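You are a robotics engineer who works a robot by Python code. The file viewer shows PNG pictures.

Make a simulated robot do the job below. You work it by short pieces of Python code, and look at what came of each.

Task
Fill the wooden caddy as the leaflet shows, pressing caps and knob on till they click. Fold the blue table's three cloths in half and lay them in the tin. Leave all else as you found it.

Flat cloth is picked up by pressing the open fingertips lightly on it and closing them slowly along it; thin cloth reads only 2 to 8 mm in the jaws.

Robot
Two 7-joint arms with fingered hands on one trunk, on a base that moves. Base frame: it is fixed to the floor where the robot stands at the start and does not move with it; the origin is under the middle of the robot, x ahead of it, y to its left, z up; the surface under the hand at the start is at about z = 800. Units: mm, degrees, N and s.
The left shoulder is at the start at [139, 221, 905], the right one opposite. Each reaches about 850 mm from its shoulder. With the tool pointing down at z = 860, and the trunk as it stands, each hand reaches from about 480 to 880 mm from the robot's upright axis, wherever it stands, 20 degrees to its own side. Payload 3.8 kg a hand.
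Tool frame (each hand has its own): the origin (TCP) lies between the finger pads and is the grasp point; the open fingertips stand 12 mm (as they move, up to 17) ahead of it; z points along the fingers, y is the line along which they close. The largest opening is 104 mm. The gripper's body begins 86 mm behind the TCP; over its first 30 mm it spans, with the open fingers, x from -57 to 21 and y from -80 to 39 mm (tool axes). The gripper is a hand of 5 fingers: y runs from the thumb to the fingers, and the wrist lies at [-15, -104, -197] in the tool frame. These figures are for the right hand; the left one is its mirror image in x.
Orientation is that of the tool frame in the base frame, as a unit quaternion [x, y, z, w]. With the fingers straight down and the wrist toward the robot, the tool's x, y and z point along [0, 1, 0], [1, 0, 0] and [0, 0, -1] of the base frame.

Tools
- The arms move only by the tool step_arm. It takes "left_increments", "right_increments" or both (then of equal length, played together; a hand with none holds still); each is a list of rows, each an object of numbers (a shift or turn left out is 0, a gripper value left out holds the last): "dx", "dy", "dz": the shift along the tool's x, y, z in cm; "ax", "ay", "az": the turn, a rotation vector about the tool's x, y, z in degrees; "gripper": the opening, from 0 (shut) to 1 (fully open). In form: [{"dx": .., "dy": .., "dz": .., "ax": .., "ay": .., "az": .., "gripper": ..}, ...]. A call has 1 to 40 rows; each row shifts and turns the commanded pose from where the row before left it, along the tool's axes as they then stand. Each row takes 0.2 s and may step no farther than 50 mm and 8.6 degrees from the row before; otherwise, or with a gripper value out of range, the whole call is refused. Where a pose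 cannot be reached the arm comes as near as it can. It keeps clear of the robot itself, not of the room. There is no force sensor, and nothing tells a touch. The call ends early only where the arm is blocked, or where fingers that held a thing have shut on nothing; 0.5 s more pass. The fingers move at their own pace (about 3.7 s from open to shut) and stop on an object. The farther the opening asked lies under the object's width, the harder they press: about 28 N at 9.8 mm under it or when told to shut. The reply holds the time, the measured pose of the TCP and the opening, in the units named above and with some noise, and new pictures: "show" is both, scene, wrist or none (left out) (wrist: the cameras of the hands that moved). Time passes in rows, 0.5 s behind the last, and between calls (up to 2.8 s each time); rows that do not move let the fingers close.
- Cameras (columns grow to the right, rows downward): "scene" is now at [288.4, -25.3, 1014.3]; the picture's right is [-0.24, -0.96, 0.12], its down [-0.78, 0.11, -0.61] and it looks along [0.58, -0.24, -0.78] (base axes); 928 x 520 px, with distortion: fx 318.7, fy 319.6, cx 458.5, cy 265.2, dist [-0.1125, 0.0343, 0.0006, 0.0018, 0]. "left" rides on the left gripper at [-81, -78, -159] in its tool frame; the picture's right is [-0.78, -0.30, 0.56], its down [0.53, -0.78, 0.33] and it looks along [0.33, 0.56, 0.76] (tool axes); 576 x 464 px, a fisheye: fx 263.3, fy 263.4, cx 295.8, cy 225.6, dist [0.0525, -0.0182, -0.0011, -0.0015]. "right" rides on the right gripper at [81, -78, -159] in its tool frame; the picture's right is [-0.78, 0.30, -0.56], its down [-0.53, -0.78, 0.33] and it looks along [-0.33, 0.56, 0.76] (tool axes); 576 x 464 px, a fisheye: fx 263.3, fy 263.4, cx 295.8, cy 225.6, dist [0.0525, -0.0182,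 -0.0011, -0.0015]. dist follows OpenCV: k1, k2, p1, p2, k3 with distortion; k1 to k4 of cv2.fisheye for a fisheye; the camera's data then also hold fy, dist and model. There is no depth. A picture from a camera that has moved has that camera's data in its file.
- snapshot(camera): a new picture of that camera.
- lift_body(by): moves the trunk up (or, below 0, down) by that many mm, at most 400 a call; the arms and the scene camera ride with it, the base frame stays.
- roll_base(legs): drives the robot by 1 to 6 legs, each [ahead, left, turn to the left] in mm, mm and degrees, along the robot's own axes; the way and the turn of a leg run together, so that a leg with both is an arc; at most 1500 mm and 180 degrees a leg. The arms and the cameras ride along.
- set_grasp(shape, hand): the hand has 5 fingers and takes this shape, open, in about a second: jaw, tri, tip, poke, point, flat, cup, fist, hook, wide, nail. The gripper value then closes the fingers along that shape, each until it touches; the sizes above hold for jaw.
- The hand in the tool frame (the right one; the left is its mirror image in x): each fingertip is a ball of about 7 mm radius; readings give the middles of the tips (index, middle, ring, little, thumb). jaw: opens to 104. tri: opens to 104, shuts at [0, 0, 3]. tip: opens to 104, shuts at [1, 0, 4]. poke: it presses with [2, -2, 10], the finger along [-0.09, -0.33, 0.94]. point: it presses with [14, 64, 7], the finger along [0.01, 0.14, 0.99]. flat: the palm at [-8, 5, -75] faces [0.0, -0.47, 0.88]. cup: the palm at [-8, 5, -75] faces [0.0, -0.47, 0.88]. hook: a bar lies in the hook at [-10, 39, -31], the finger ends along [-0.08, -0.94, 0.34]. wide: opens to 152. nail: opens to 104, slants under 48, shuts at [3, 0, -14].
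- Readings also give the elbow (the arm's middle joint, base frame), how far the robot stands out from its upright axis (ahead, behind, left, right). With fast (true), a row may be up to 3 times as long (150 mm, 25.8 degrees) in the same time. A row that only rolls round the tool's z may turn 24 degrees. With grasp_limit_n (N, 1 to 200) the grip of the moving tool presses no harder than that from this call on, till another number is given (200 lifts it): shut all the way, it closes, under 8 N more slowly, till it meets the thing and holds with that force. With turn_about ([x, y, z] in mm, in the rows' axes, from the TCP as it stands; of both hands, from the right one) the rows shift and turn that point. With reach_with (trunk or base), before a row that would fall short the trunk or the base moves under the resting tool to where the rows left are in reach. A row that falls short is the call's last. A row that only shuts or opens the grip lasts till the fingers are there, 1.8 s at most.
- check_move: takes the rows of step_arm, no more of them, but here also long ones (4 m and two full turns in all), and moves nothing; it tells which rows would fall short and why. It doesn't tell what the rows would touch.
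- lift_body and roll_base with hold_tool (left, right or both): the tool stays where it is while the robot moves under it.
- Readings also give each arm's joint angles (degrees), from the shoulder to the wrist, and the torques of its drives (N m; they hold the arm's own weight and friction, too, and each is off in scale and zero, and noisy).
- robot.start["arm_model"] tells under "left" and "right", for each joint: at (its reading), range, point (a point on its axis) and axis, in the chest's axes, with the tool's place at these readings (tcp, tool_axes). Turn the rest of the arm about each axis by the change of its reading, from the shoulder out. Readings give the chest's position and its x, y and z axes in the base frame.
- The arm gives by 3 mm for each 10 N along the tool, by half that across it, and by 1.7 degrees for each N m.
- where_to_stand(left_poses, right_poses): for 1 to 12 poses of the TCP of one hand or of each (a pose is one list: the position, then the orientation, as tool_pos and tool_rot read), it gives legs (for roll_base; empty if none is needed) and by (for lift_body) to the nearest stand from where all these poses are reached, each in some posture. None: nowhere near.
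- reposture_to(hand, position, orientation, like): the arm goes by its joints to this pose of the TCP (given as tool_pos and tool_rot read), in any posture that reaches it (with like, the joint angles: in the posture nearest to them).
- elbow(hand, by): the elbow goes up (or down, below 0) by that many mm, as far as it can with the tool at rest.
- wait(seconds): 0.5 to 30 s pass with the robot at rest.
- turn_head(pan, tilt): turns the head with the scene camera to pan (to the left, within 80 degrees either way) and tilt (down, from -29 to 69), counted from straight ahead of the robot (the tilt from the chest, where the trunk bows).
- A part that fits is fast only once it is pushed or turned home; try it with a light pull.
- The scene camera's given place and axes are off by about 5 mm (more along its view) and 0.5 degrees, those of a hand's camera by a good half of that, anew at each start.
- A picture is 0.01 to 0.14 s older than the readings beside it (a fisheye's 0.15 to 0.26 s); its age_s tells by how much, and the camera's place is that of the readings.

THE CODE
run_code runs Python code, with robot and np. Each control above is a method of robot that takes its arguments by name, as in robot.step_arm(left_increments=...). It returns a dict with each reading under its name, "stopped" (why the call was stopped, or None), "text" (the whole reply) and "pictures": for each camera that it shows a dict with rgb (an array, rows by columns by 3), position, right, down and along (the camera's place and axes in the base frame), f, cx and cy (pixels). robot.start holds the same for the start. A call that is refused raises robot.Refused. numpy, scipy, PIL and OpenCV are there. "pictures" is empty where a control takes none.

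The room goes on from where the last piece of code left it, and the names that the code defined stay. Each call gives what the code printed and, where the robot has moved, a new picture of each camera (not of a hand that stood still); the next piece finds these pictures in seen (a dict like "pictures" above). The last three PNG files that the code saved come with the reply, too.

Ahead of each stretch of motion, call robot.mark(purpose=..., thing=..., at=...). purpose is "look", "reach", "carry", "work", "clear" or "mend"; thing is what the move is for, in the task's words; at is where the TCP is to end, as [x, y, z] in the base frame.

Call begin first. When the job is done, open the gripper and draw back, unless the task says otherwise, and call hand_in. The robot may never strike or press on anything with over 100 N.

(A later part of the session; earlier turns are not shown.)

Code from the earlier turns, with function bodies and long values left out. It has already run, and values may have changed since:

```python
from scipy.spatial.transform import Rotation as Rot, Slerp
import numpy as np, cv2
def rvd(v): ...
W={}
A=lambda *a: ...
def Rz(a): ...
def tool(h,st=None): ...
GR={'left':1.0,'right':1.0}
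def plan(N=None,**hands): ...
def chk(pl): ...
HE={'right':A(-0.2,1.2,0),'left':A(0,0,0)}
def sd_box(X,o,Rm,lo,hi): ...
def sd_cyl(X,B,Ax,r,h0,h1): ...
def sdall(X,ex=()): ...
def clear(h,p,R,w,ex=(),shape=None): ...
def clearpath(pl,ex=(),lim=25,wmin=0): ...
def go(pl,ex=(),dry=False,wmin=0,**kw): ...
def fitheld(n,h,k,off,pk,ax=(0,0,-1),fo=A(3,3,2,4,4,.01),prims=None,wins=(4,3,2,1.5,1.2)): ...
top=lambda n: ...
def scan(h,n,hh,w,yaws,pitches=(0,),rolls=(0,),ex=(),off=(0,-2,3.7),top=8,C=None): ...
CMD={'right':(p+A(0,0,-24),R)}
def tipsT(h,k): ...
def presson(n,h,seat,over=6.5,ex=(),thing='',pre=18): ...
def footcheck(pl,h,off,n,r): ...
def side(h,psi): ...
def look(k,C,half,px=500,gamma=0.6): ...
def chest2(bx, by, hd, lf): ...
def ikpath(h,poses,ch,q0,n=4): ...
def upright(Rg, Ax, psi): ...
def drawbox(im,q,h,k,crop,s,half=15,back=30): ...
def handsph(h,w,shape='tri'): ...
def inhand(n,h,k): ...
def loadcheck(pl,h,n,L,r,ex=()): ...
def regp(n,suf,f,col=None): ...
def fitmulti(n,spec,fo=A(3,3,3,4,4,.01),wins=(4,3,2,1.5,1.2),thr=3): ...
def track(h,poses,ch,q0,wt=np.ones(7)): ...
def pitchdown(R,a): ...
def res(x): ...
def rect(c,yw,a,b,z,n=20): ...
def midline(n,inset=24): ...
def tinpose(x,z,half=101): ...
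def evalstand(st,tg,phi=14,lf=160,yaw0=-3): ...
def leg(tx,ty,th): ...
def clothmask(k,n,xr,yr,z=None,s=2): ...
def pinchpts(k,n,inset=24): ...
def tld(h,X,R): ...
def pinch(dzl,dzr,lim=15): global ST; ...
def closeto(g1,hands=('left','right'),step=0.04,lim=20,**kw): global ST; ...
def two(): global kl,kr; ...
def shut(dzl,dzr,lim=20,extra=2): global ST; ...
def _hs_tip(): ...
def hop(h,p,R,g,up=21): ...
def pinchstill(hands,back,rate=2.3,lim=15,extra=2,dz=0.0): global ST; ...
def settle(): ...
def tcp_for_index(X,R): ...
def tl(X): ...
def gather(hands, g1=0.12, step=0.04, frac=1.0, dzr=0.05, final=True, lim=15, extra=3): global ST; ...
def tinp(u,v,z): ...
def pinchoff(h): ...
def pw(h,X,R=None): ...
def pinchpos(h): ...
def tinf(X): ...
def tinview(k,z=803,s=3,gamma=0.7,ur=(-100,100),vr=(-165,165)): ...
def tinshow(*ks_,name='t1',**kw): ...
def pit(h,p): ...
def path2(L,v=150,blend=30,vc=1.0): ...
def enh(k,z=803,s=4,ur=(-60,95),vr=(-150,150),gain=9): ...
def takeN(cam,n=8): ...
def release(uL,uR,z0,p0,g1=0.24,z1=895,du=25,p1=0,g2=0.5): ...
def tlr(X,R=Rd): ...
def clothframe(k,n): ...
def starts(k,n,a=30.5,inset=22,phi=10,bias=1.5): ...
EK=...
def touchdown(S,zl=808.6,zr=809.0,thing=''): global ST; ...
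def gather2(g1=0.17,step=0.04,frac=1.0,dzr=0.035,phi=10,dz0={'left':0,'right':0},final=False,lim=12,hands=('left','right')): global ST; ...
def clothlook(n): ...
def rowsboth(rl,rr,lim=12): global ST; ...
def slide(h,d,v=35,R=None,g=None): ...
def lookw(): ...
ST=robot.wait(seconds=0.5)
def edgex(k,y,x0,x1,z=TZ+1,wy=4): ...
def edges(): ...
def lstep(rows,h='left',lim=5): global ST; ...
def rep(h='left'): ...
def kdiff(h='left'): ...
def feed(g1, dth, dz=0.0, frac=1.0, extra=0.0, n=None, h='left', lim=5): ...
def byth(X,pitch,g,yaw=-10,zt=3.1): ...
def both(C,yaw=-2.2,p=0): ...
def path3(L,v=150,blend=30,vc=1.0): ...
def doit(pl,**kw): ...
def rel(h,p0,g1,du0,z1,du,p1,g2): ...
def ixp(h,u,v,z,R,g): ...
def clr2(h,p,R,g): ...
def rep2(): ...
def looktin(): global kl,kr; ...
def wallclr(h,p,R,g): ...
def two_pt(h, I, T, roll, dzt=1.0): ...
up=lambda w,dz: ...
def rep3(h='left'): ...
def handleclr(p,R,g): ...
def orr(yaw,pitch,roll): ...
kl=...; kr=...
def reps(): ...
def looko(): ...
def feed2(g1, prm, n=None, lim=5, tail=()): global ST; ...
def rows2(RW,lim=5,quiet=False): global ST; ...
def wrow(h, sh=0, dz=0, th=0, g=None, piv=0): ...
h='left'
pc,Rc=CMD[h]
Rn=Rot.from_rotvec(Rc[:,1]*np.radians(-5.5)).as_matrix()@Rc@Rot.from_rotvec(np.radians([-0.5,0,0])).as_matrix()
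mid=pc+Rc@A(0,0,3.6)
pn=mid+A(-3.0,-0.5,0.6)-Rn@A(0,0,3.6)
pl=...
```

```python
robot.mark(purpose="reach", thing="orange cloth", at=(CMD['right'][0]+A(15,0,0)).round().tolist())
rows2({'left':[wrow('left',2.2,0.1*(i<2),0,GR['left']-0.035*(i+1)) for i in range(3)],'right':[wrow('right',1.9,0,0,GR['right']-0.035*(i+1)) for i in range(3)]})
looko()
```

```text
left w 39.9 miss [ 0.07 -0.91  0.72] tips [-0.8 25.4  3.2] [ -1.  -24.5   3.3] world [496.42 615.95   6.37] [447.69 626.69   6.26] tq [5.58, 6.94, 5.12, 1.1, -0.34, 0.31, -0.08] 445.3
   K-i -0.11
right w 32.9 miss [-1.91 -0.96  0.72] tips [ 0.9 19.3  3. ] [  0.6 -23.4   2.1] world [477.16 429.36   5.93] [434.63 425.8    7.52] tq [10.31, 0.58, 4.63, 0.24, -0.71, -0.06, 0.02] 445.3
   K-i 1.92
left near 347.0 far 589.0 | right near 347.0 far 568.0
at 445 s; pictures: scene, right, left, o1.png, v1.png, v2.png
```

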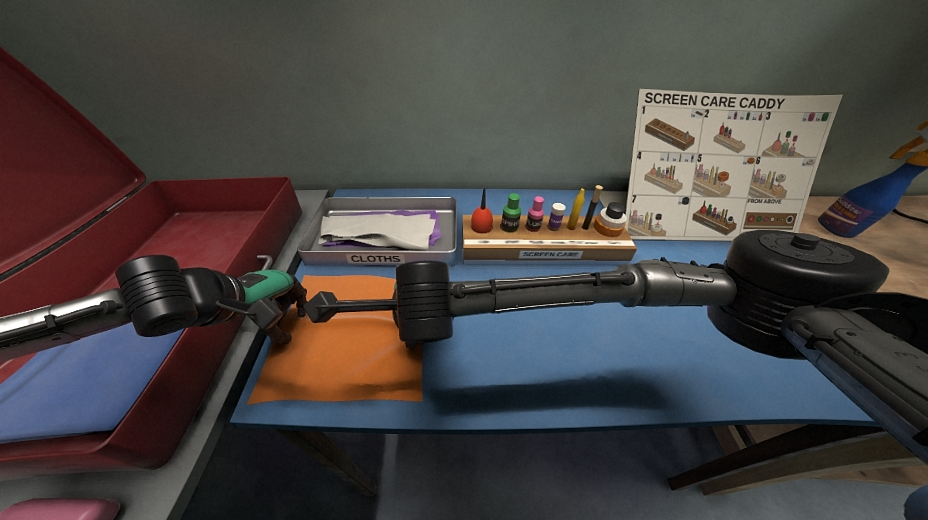

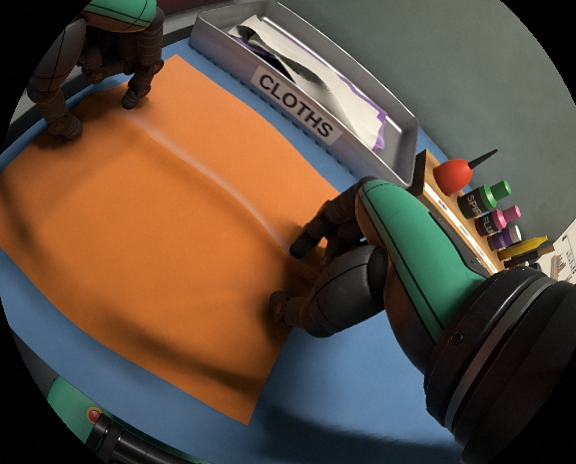

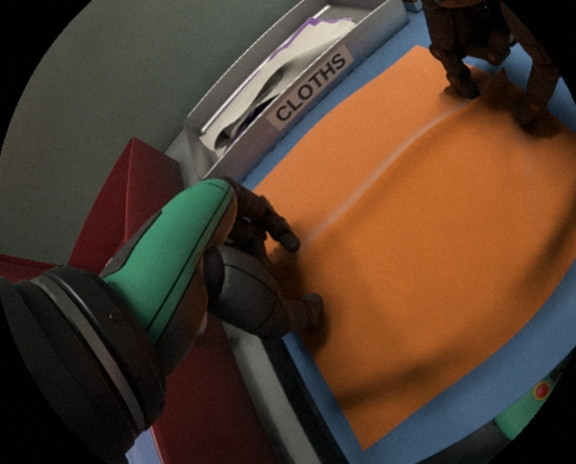

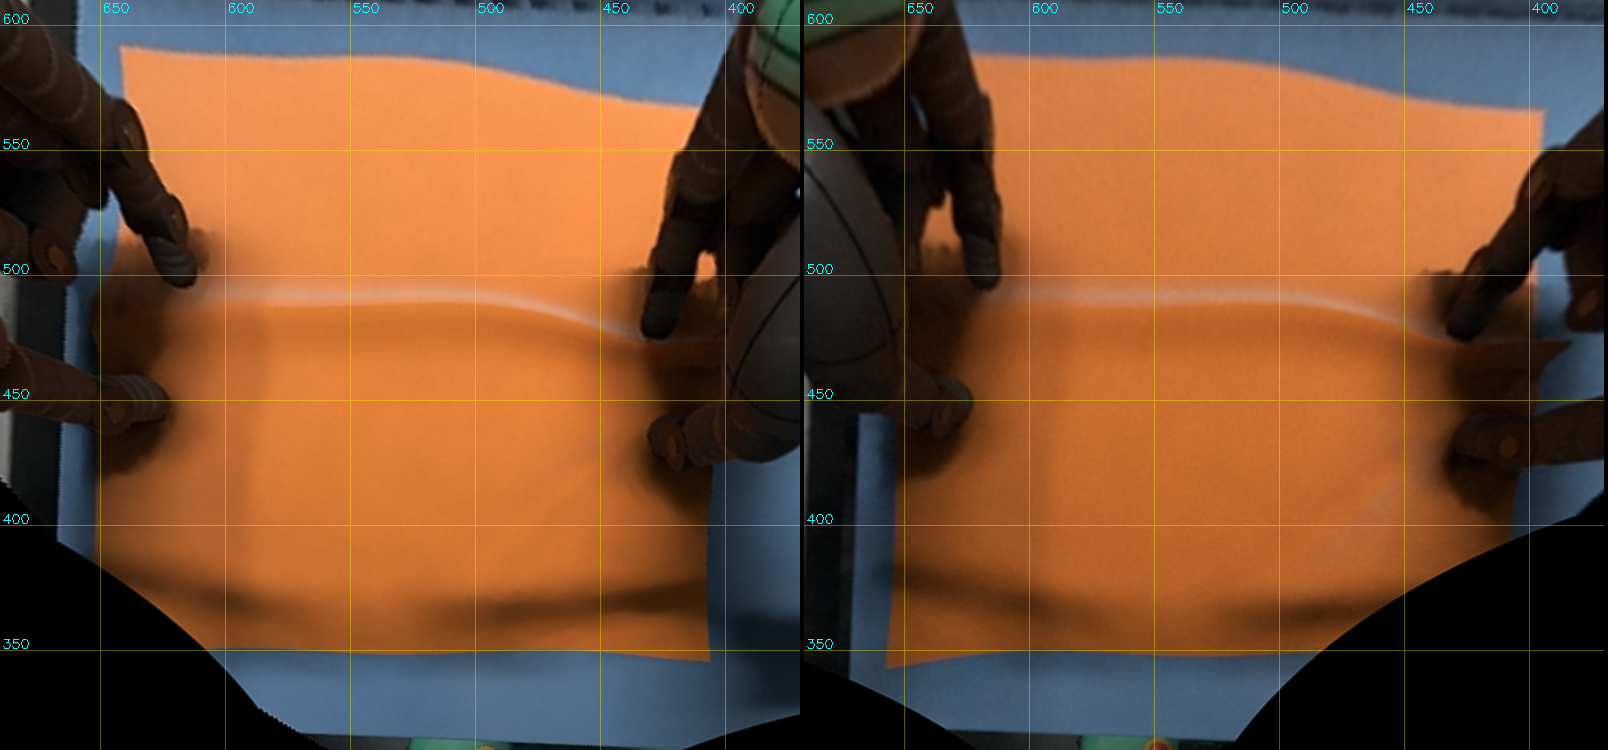

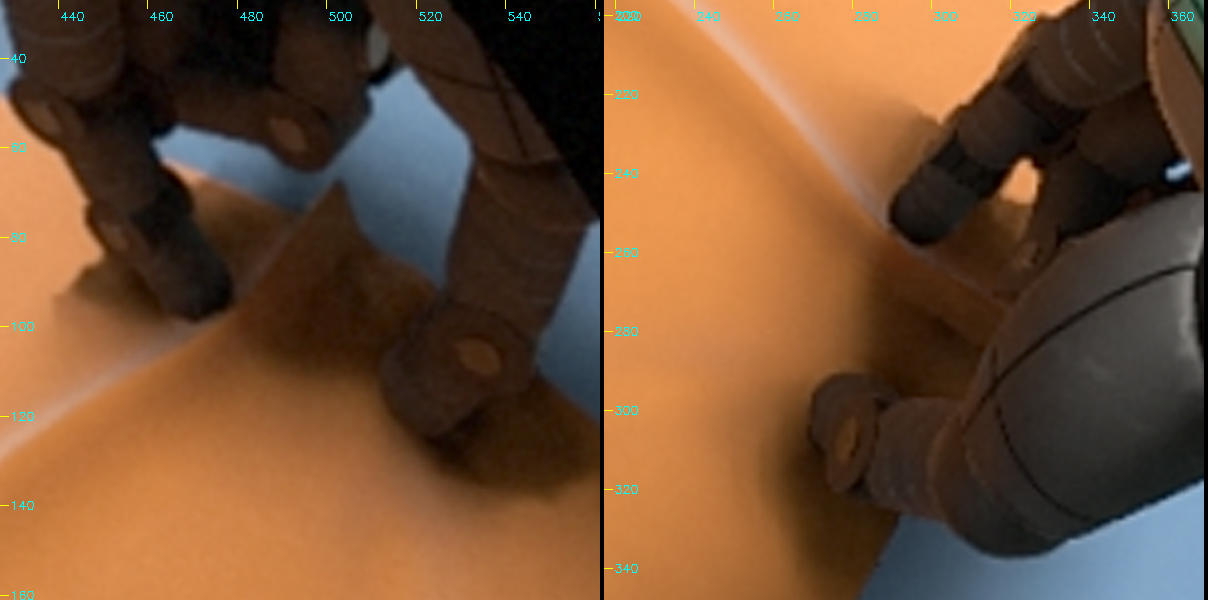

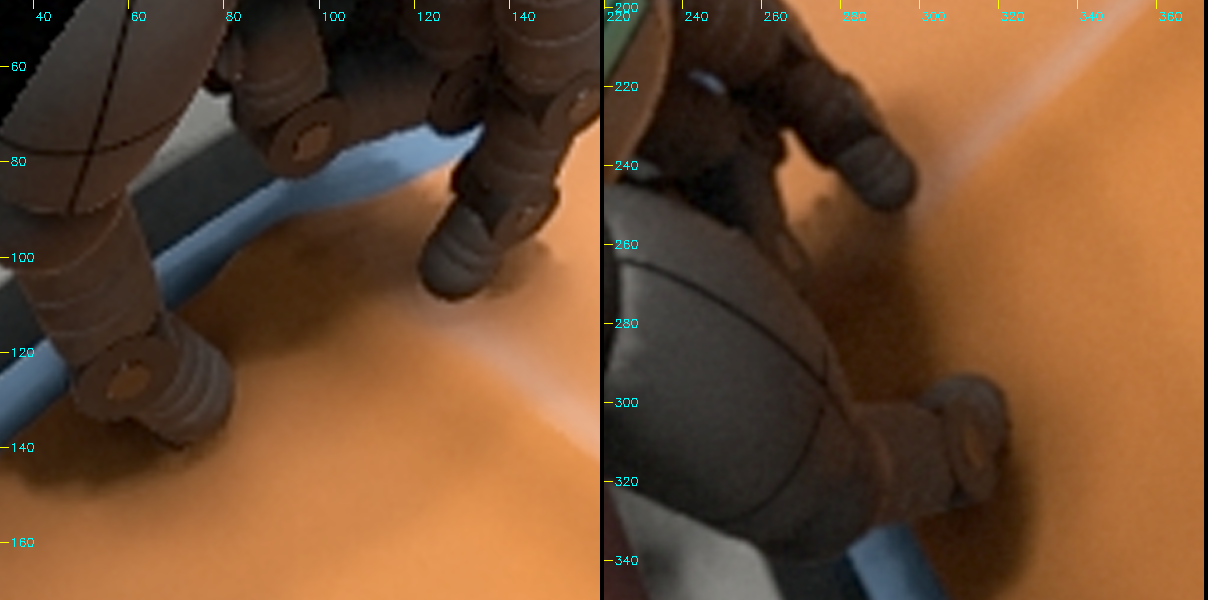

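```python
robot.mark(purpose="mend", thing="orange cloth", at=(CMD['left'][0]+A(-7,0,0)).round().tolist())
h='left'
rows2({h:[wrow(h,0,0.2,-3.0,None,25),wrow(h,-3.5,0,0,0.475),wrow(h,-3.5,-0.5,0),wrow(h),wrow(h,0,0,2.0,None,32)]})
settle(); two(); print('left near',edgex(kl,632,325,400),'far',edgex(kr,617,530,602),'| right near',edgex(kr,425,316,390),'far',edgex(kl,428,520,592))
```

```text
left w 49.3 miss [-0.32 -0.51  0.67] tips [ 0.1 32.1  4.2] [ -0.1 -32.3   2.7] world [495.66 616.26   5.66] [432.77 629.97   8.21] tq [5.32, 6.44, 4.64, 1.07, -0.13, 0.56, 0.03] 446.8
   K-i 2.88
right w 30.4 miss [-1.41 -0.66  1.12] tips [ 0.9 21.   4. ] [  0.8 -21.6   2.8] world [479.37 429.86   5.44] [436.92 426.49   7.1 ] tq [10.0, 0.12, 4.41, 0.54, -0.25, -0.17, -0.01] 446.8
   K-i 1.88
left near 346.5 far 588.2 | right near 348.2 far 568.5
at 447 s; pictures: scene, left
```

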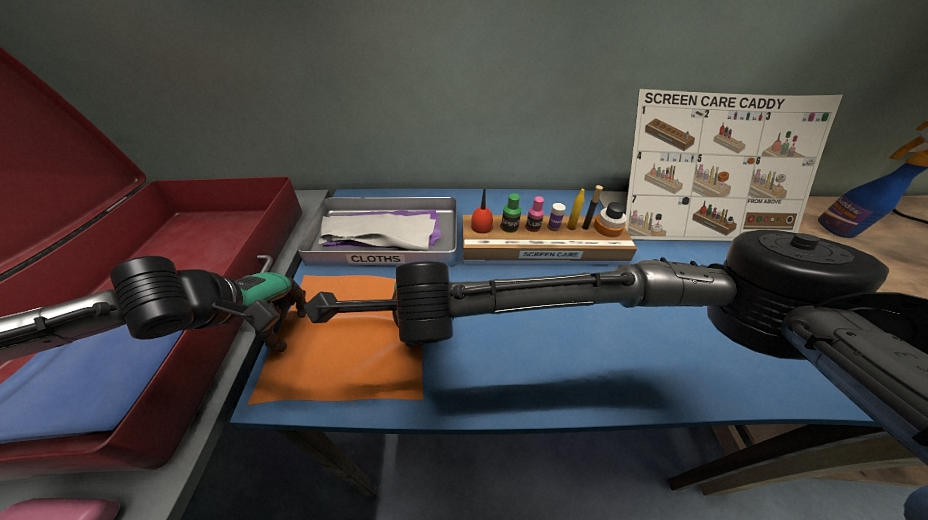

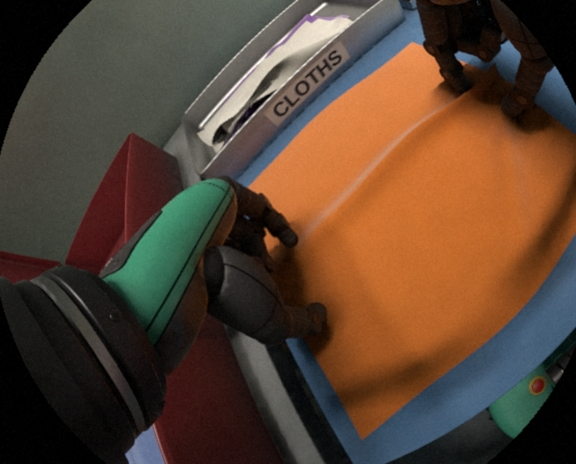

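```python
robot.mark(purpose="reach", thing="orange cloth", at=(CMD['right'][0]+A(12,0,0)).round().tolist())
rows2({'left':[wrow('left',0,0.1,1.0,None,32)]+[wrow('left',2.4,0,0,GR['left']-0.035*(i+1)) for i in range(3)],
       'right':[wrow('right',0,0,0.3,None,21),wrow('right')]+[wrow('right',1.5,0,0,GR['right']-0.035*(i+1)) for i in range(2)]})
looko()
```

```text
left w 34.6 miss [-0.11 -0.79  0.11] tips [ 0.  20.8  3.1] [ -0.3 -21.5   1.4] world [492.11 617.85   6.17] [450.75 626.74   7.9 ] tq [5.78, 6.5, 5.03, 1.09, -0.18, 0.26, -0.04] 448.1
   K-i 1.74
right w 27.6 miss [-2.8  -0.59  1.22] tips [ 0.9 16.2  3.2] [  1.1 -21.3   3.7] world [476.18 429.35   6.21] [438.76 426.78   6.3 ] tq [10.31, 1.14, 4.4, -0.43, -0.76, -0.12, -0.03] 448.1
   K-i 0.39
left near 349.5 far 584.5 | right near 350.2 far 566.0
at 448 s; pictures: scene, right, left, o1.png, v1.png, v2.png
```

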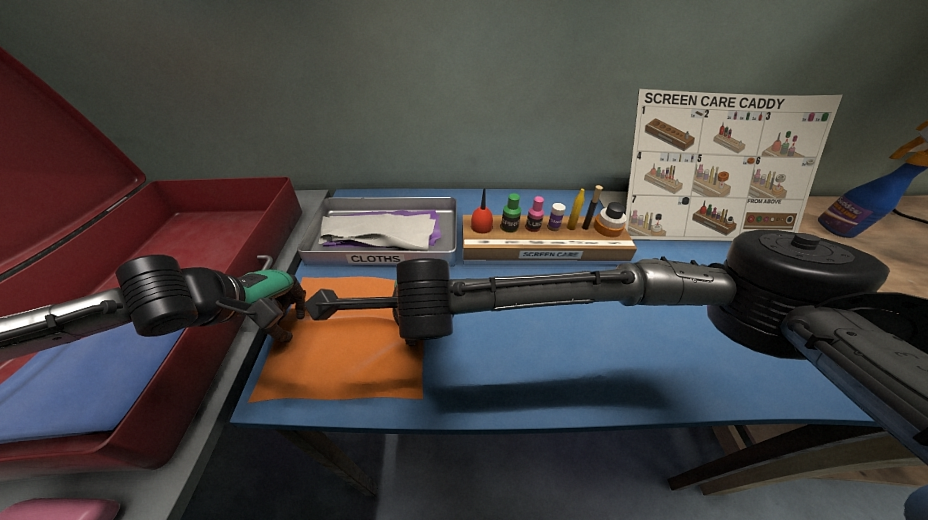

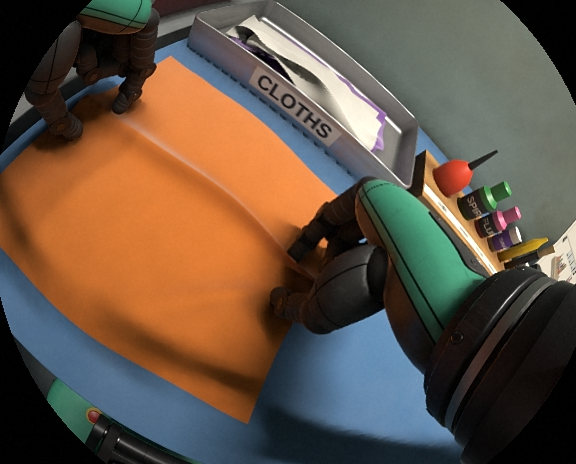

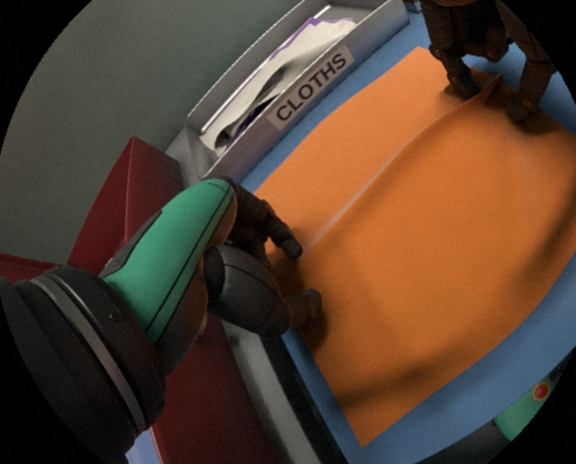

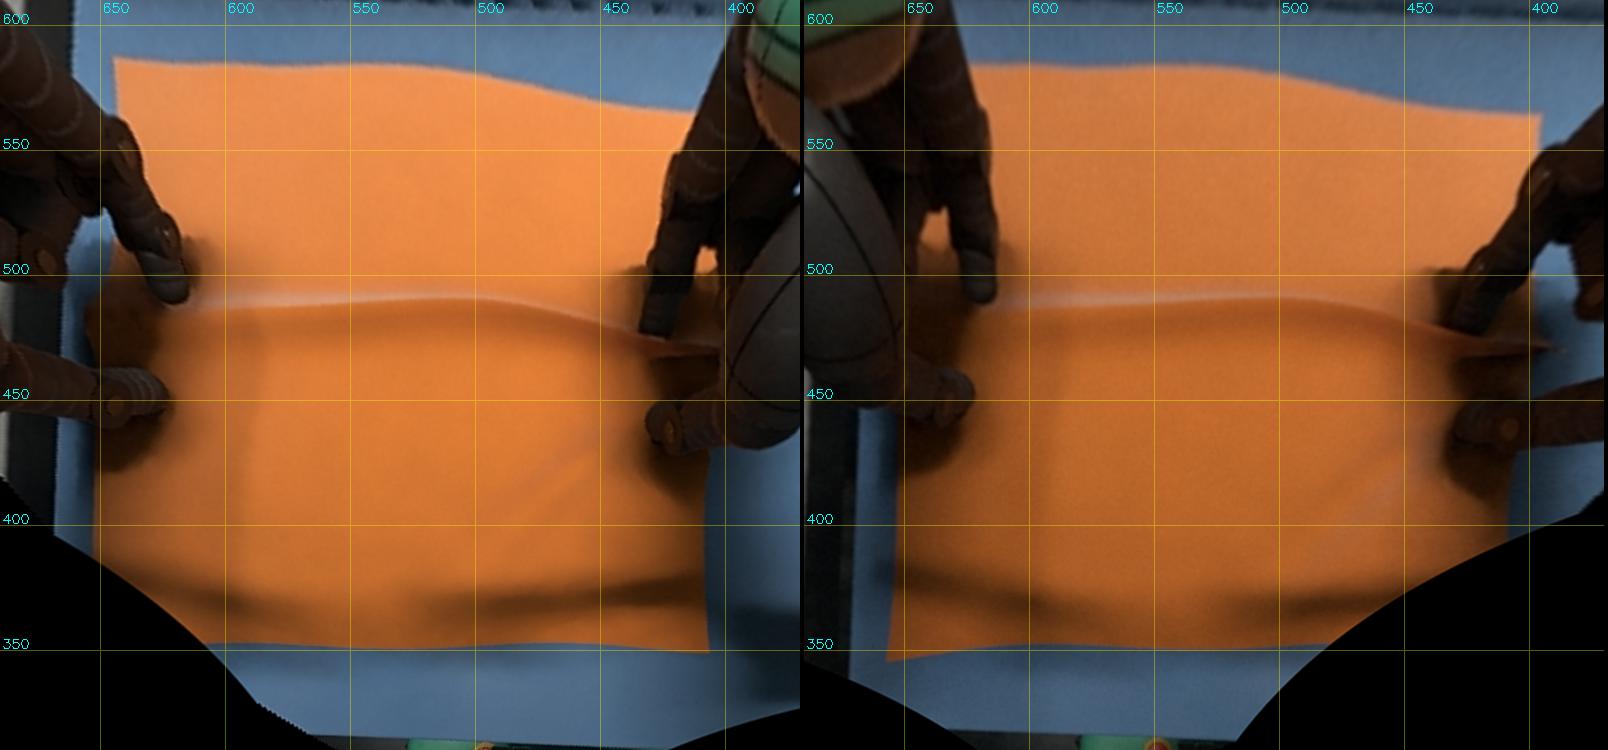

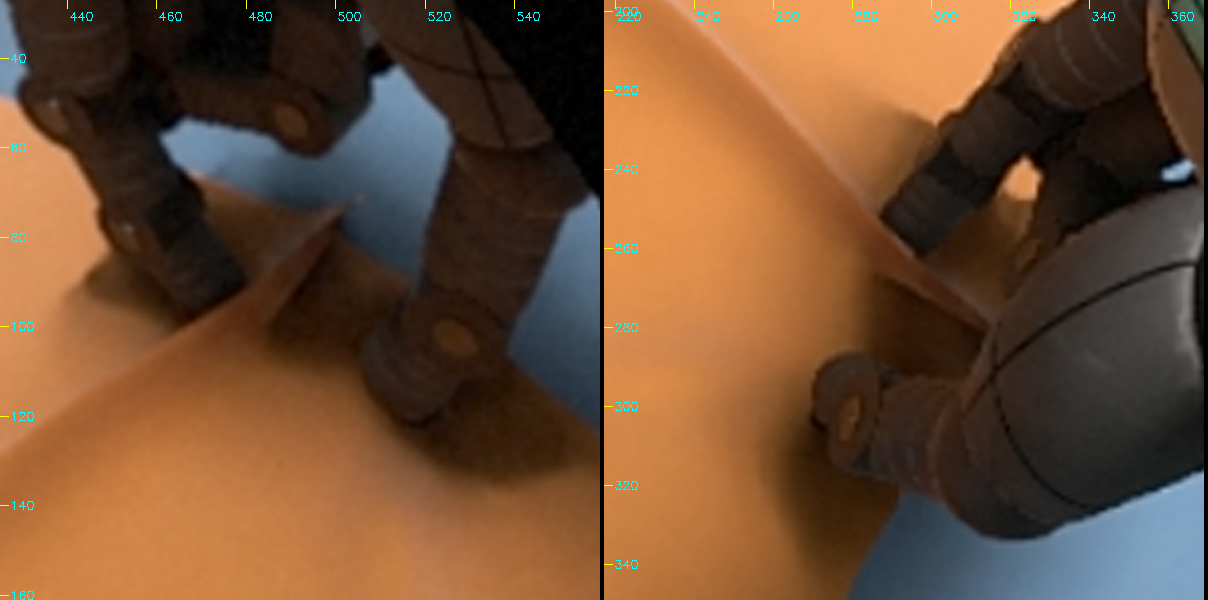

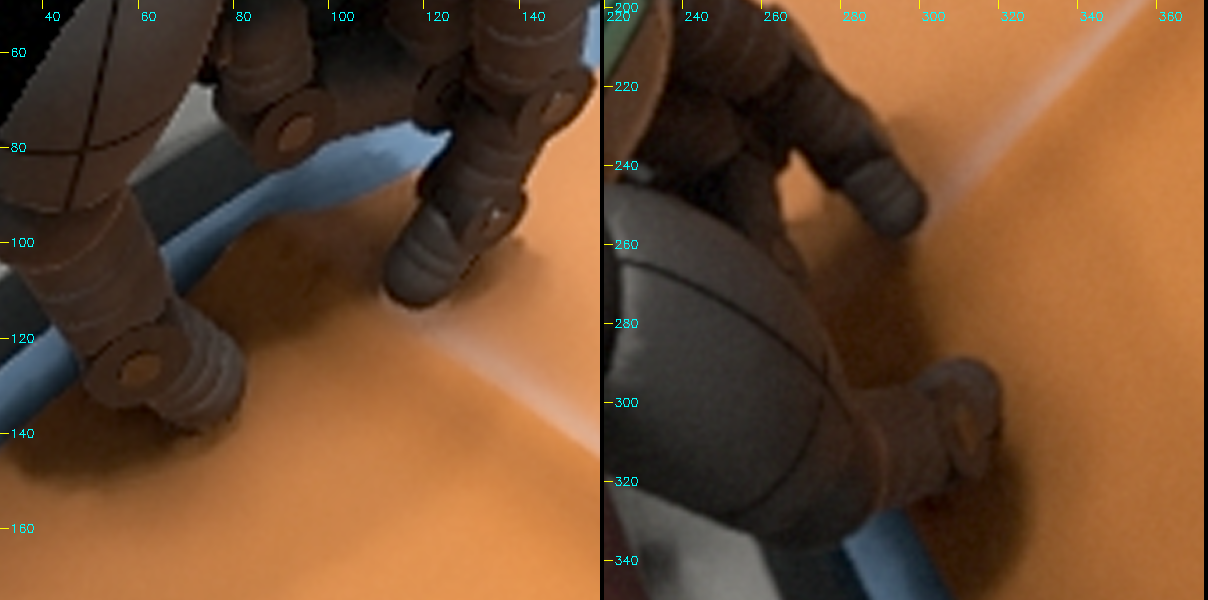

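```python
h='left'
robot.mark(purpose="mend", thing="orange cloth", at=(CMD['left'][0]+A(-5,0,0)).round().tolist())
rows2({h:[wrow(h,0,0.1,-2.0,None,21),wrow(h,-2.8,0,0,0.42),wrow(h,-2.8,-0.3,0),wrow(h),wrow(h,0,0,1.5,None,29)]},quiet=True); rep(h); print(kdiff(h)[0])
def adapt(h,tk=0.5,tp=1.0,m0=0.1):
    d,sp,T=kdiff(h); th=np.degrees((d-tk)/(sp+20)); pr=(tool(h)[0]-CMD[h][0])[2]-m0
    return float(np.clip(th,-1.5,1.8)),float(np.clip(tp-pr,-0.8,0.8)),T[0][1]
th,dz,pv=adapt(h); print(th,dz)
rows2({h:[wrow(h,0,dz,th,None,pv)]},quiet=True); rep(h); print(kdiff(h)[0])
settle(); two(); print('left near',edgex(kl,632,325,400),'far',edgex(kr,617,530,602))
robot.mark(purpose="reach", thing="orange cloth", at=(CMD['left'][0]+A(18,0,0)).round().tolist())
rows2({h:[wrow(h,2.0,0.5,0.9,GR[h]-0.032,pv),wrow(h,2.5)]},quiet=True); rep(h); print(kdiff(h)[0])
settle(); two(); print('left near',edgex(kl,632,325,400),'far',edgex(kr,617,530,602))
```

```text
left w 43.4 miss [-0.5  -0.71  0.95] tips [ 0.3 28.7  3.6] [  0.3 -30.7   3.1] world [493.82 616.82   6.59] [435.85 629.74   7.71] tq [5.58, 6.55, 5.0, 0.92, -0.42, 0.72, 0.04] 449.8
1.33028032803447
0.5991380177470107 0.14899006047480723
left w 43.4 miss [-0.4  -0.61  1.  ] tips [ 0.3 28.7  3.6] [  0.3 -30.7   3.1] world [494.01 616.96   6.55] [436.02 629.81   6.93] tq [5.1, 6.41, 4.38, 0.78, -0.41, 0.48, 0.03] 450.3
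0.33817975052600024
left near 349.2 far 584.0
left w 38.8 miss [-2.8  -1.55  1.82] tips [-0.9 21.1  3. ] [  0.3 -30.7   3.1] world [488.43 616.24   7.01] [438.12 628.62   6.83] tq [5.7, 5.82, 4.96, 0.06, -0.8, 0.65, -0.03] 451.1
-0.20592338392783205
left near 350.8 far 577.2
at 451 s; pictures: scene, left
```

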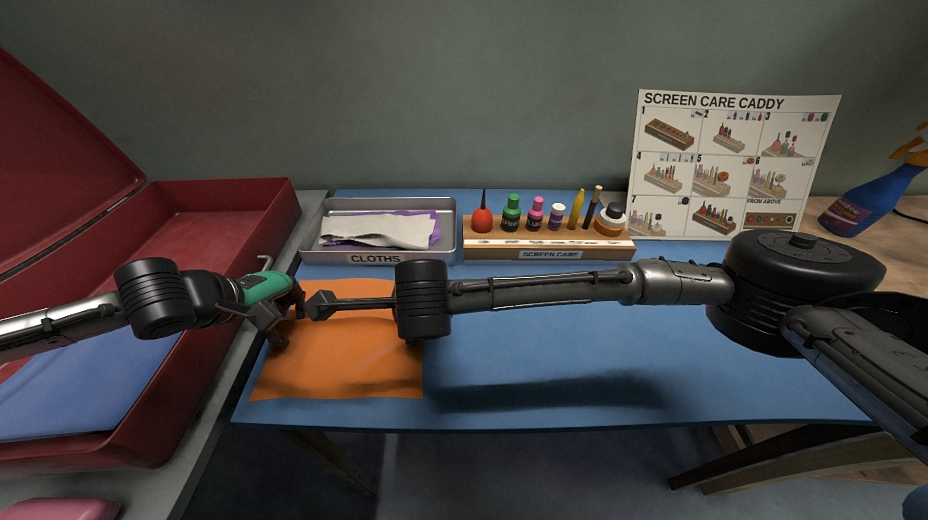

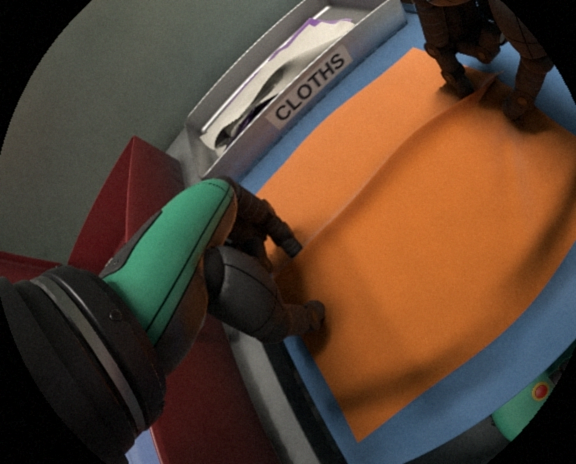

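```python
def wx(h):
    T=np.array(ST[h+'_fingertips']); tp,tR=tool(h); e=W['e_'+EK[h]]; Rt=rvd(e[3:])@tR; Pt=tp+e[:3]+Rt@A(*HE[h]); return (Pt+Rt@T[0])[0],(Pt+Rt@T[4])[0]
def lens():
    settle(); two(); o={}
    for h,(kn,yn,kf,yf) in dict(left=(kl,630,kr,617),right=(kr,427,kl,429)).items():
        xi,xt=wx(h); n=edgex(kn,yn,335,395); f=edgex(kf,yf,545,598); o[h]=(round(xt-n,1) if n else None,round(f-xi,1) if f else None,round(xi-xt,1))
    print('   near,far,gap',o); return o
h='left'
for i in range(2):
    th,dz,pv=adapt(h,0.5,1.0); xi,xt=wx(h); mx=(tool(h)[0]-CMD[h][0])[0]
    sh=float(np.clip(490-xi+1.8+mx*0.6,-1,4))
    rows2({h:[wrow(h,sh,dz,th+0.2,GR[h]-0.035,pv)]},quiet=True); rep(h); print('   K-i',kdiff(h)[0].round(2),'did',round(th,2),round(dz,2),round(sh,1)); lens()
looko()
```

```text
left w 39.5 miss [-1.38 -1.15  1.37] tips [-0.2 25.3  4.2] [  0.7 -31.9   4.2] world [495.81 616.31   6.31] [440.16 629.57   6.04] tq [5.56, 5.64, 4.52, 0.01, -0.91, 0.51, -0.04] 452.0
   K-i -0.36 did -0.56 -0.72 1.7
   near,far,gap {'left': (np.float64(89.2), np.float64(81.4), np.float64(55.6)), 'right': (np.float64(88.4), np.float64(86.7), np.float64(40.8))}
left w 29.7 miss [ 0.21 -1.01  0.01] tips [-0.9 17.3  2.7] [ -1.3 -19.9   2.1] world [488.42 617.56   6.8 ] [452.01 625.21   7.33] tq [5.58, 6.01, 5.07, 0.97, -0.48, 0.54, 0.05] 452.7
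   K-i 0.5 did -0.64 -0.27 -1.0
   near,far,gap {'left': (np.float64(96.2), np.float64(88.1), np.float64(36.4)), 'right': (np.float64(89.0), np.float64(86.9), np.float64(40.3))}
left near 355.5 far 576.5 | right near 349.8 far 566.0
at 453 s; pictures: scene, left, o1.png, v1.png, v2.png
```

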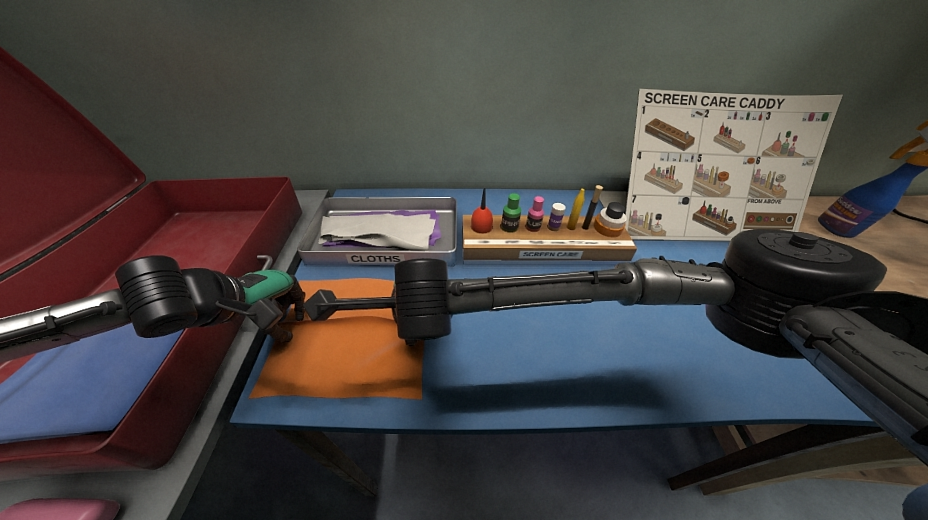

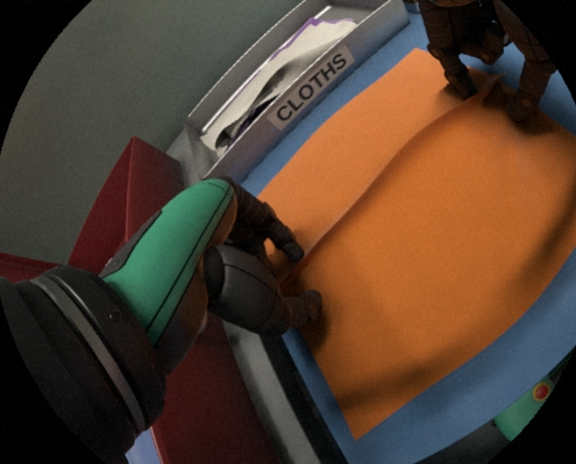

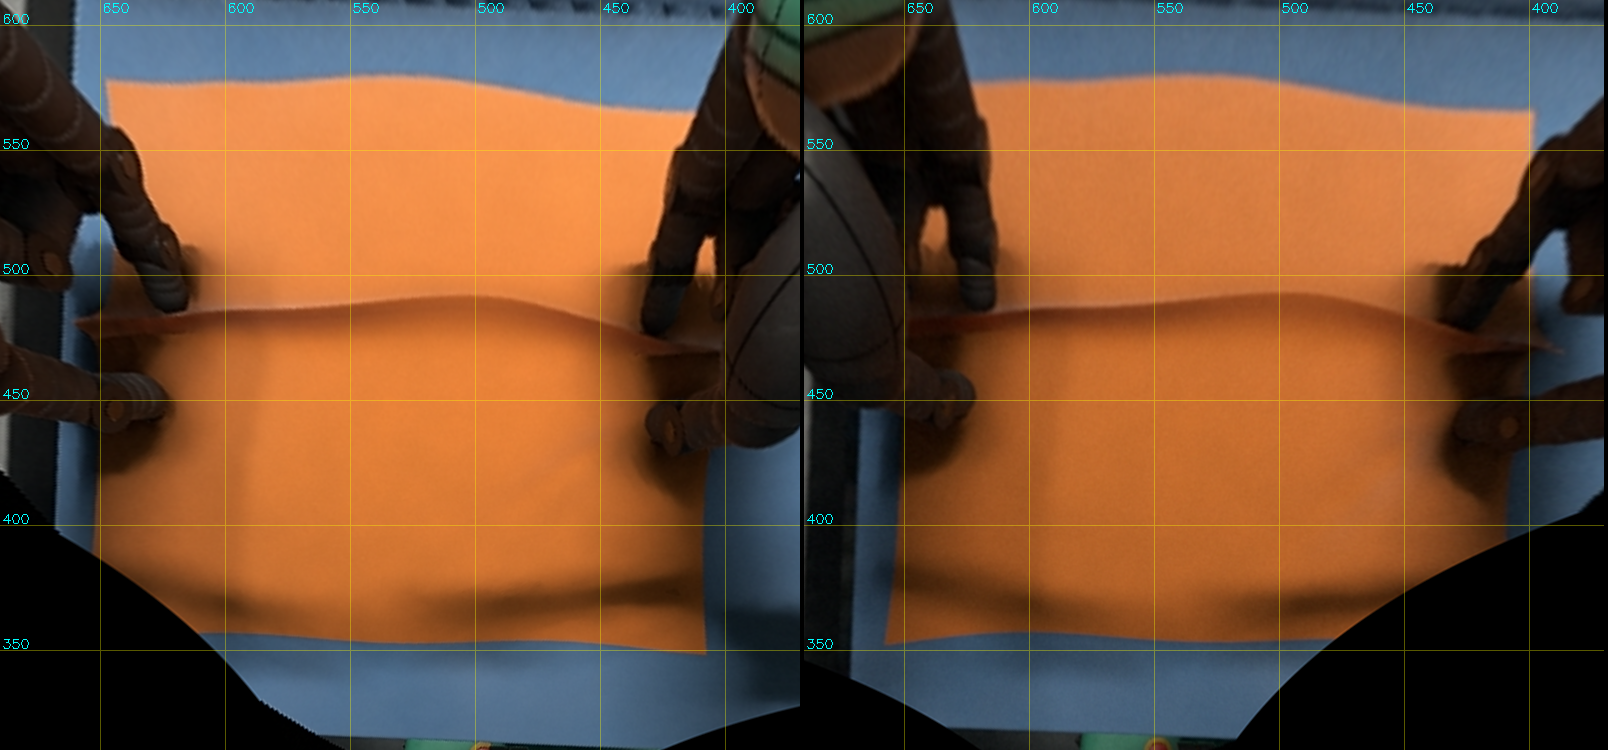

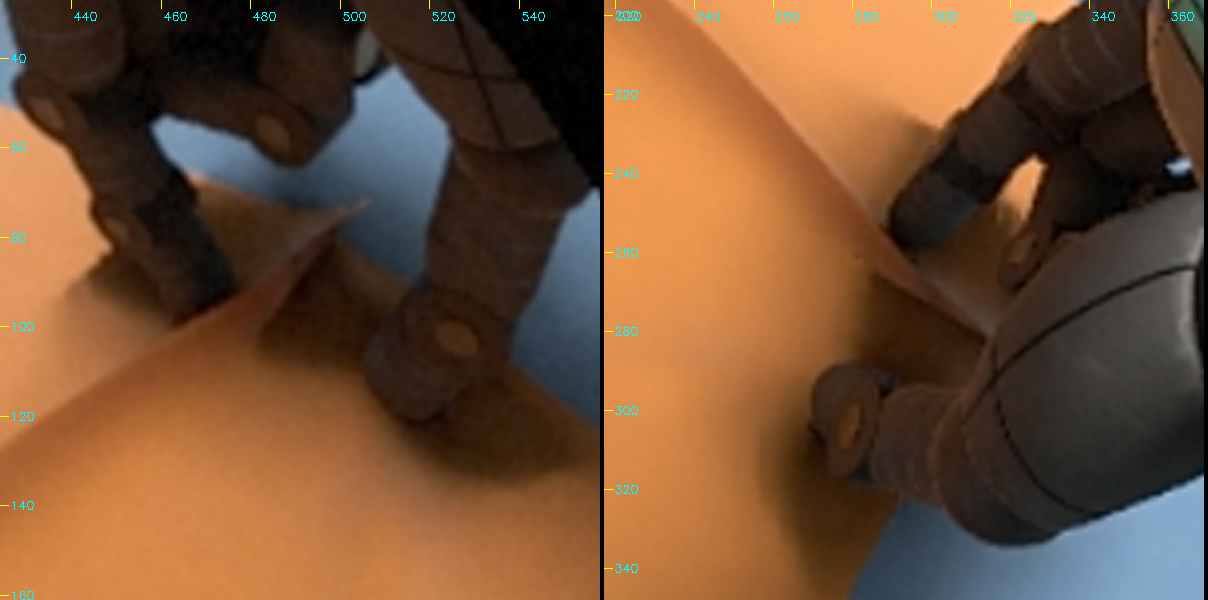

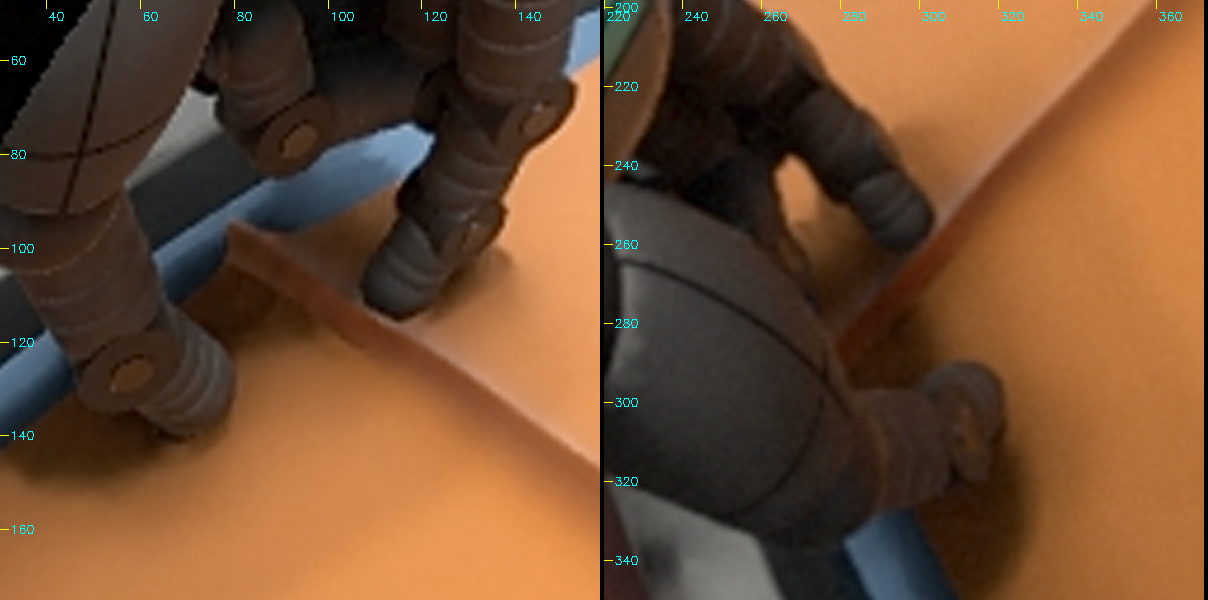

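```python
reps()
RW={}
for h,m0,sh in(('left',0.1,6.0),('right',-0.6,6.5)):
    th,dz,pv=adapt(h,0.2,1.3,m0); g0=GR[h]; n=4; print(h,g0,th,dz)
    RW[h]=[wrow(h,0.5,dz,th,None,pv)]+[wrow(h,sh/n,0.08,0.1,g0-(g0-0.15)*(i+1)/n,pv) for i in range(n)]
rows2(RW); lens(); looko()
```

```text
left w 29.7 miss [ 0.21 -1.01  0.01] tips [-0.9 17.3  2.7] [ -1.3 -19.9   2.1] world [488.42 617.56   6.8 ] [452.01 625.21   7.33] tq [5.58, 6.01, 5.07, 0.97, -0.48, 0.54, 0.05] 452.7
   K-i 0.5
right w 28.3 miss [-1.8  -0.39  1.32] tips [-0.1 18.3  4.6] [  0.8 -22.1   2.9] world [479.33 428.83   4.87] [439.02 426.48   7.14] tq [10.57, 1.0, 4.25, -0.01, -0.57, -0.32, -0.05] 452.7
   K-i 2.52
left 0.318 0.2956043865247308 0.8
right 0.27 1.8 -0.6174392828028659
left w 18.5 miss [-1.88 -0.64  1.8 ] tips [-1.9 11.1  3.1] [ -0.2 -17.    3.4] world [486.6  617.92   6.97] [459.54 625.67   6.41] tq [5.35, 5.45, 4.79, 0.47, -0.74, 0.7, 0.03] 454.3
   K-i -0.76
right w 15.4 miss [-3.1  -0.37  2.01] tips [ 0.3 10.   2.9] [  1.1 -14.6   3.6] world [476.91 428.05   7.72] [452.34 427.09   6.38] tq [10.57, 1.01, 4.39, 0.08, -0.69, -0.19, 0.04] 454.3
   K-i -1.91
   near,far,gap {'left': (np.float64(93.7), np.float64(90.4), np.float64(27.1)), 'right': (np.float64(86.8), np.float64(88.9), np.float64(24.6))}
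left near 365.5 far 576.8 | right near 365.5 far 565.8
at 455 s; pictures: scene, right, left, o1.png, v1.png, v2.png
```

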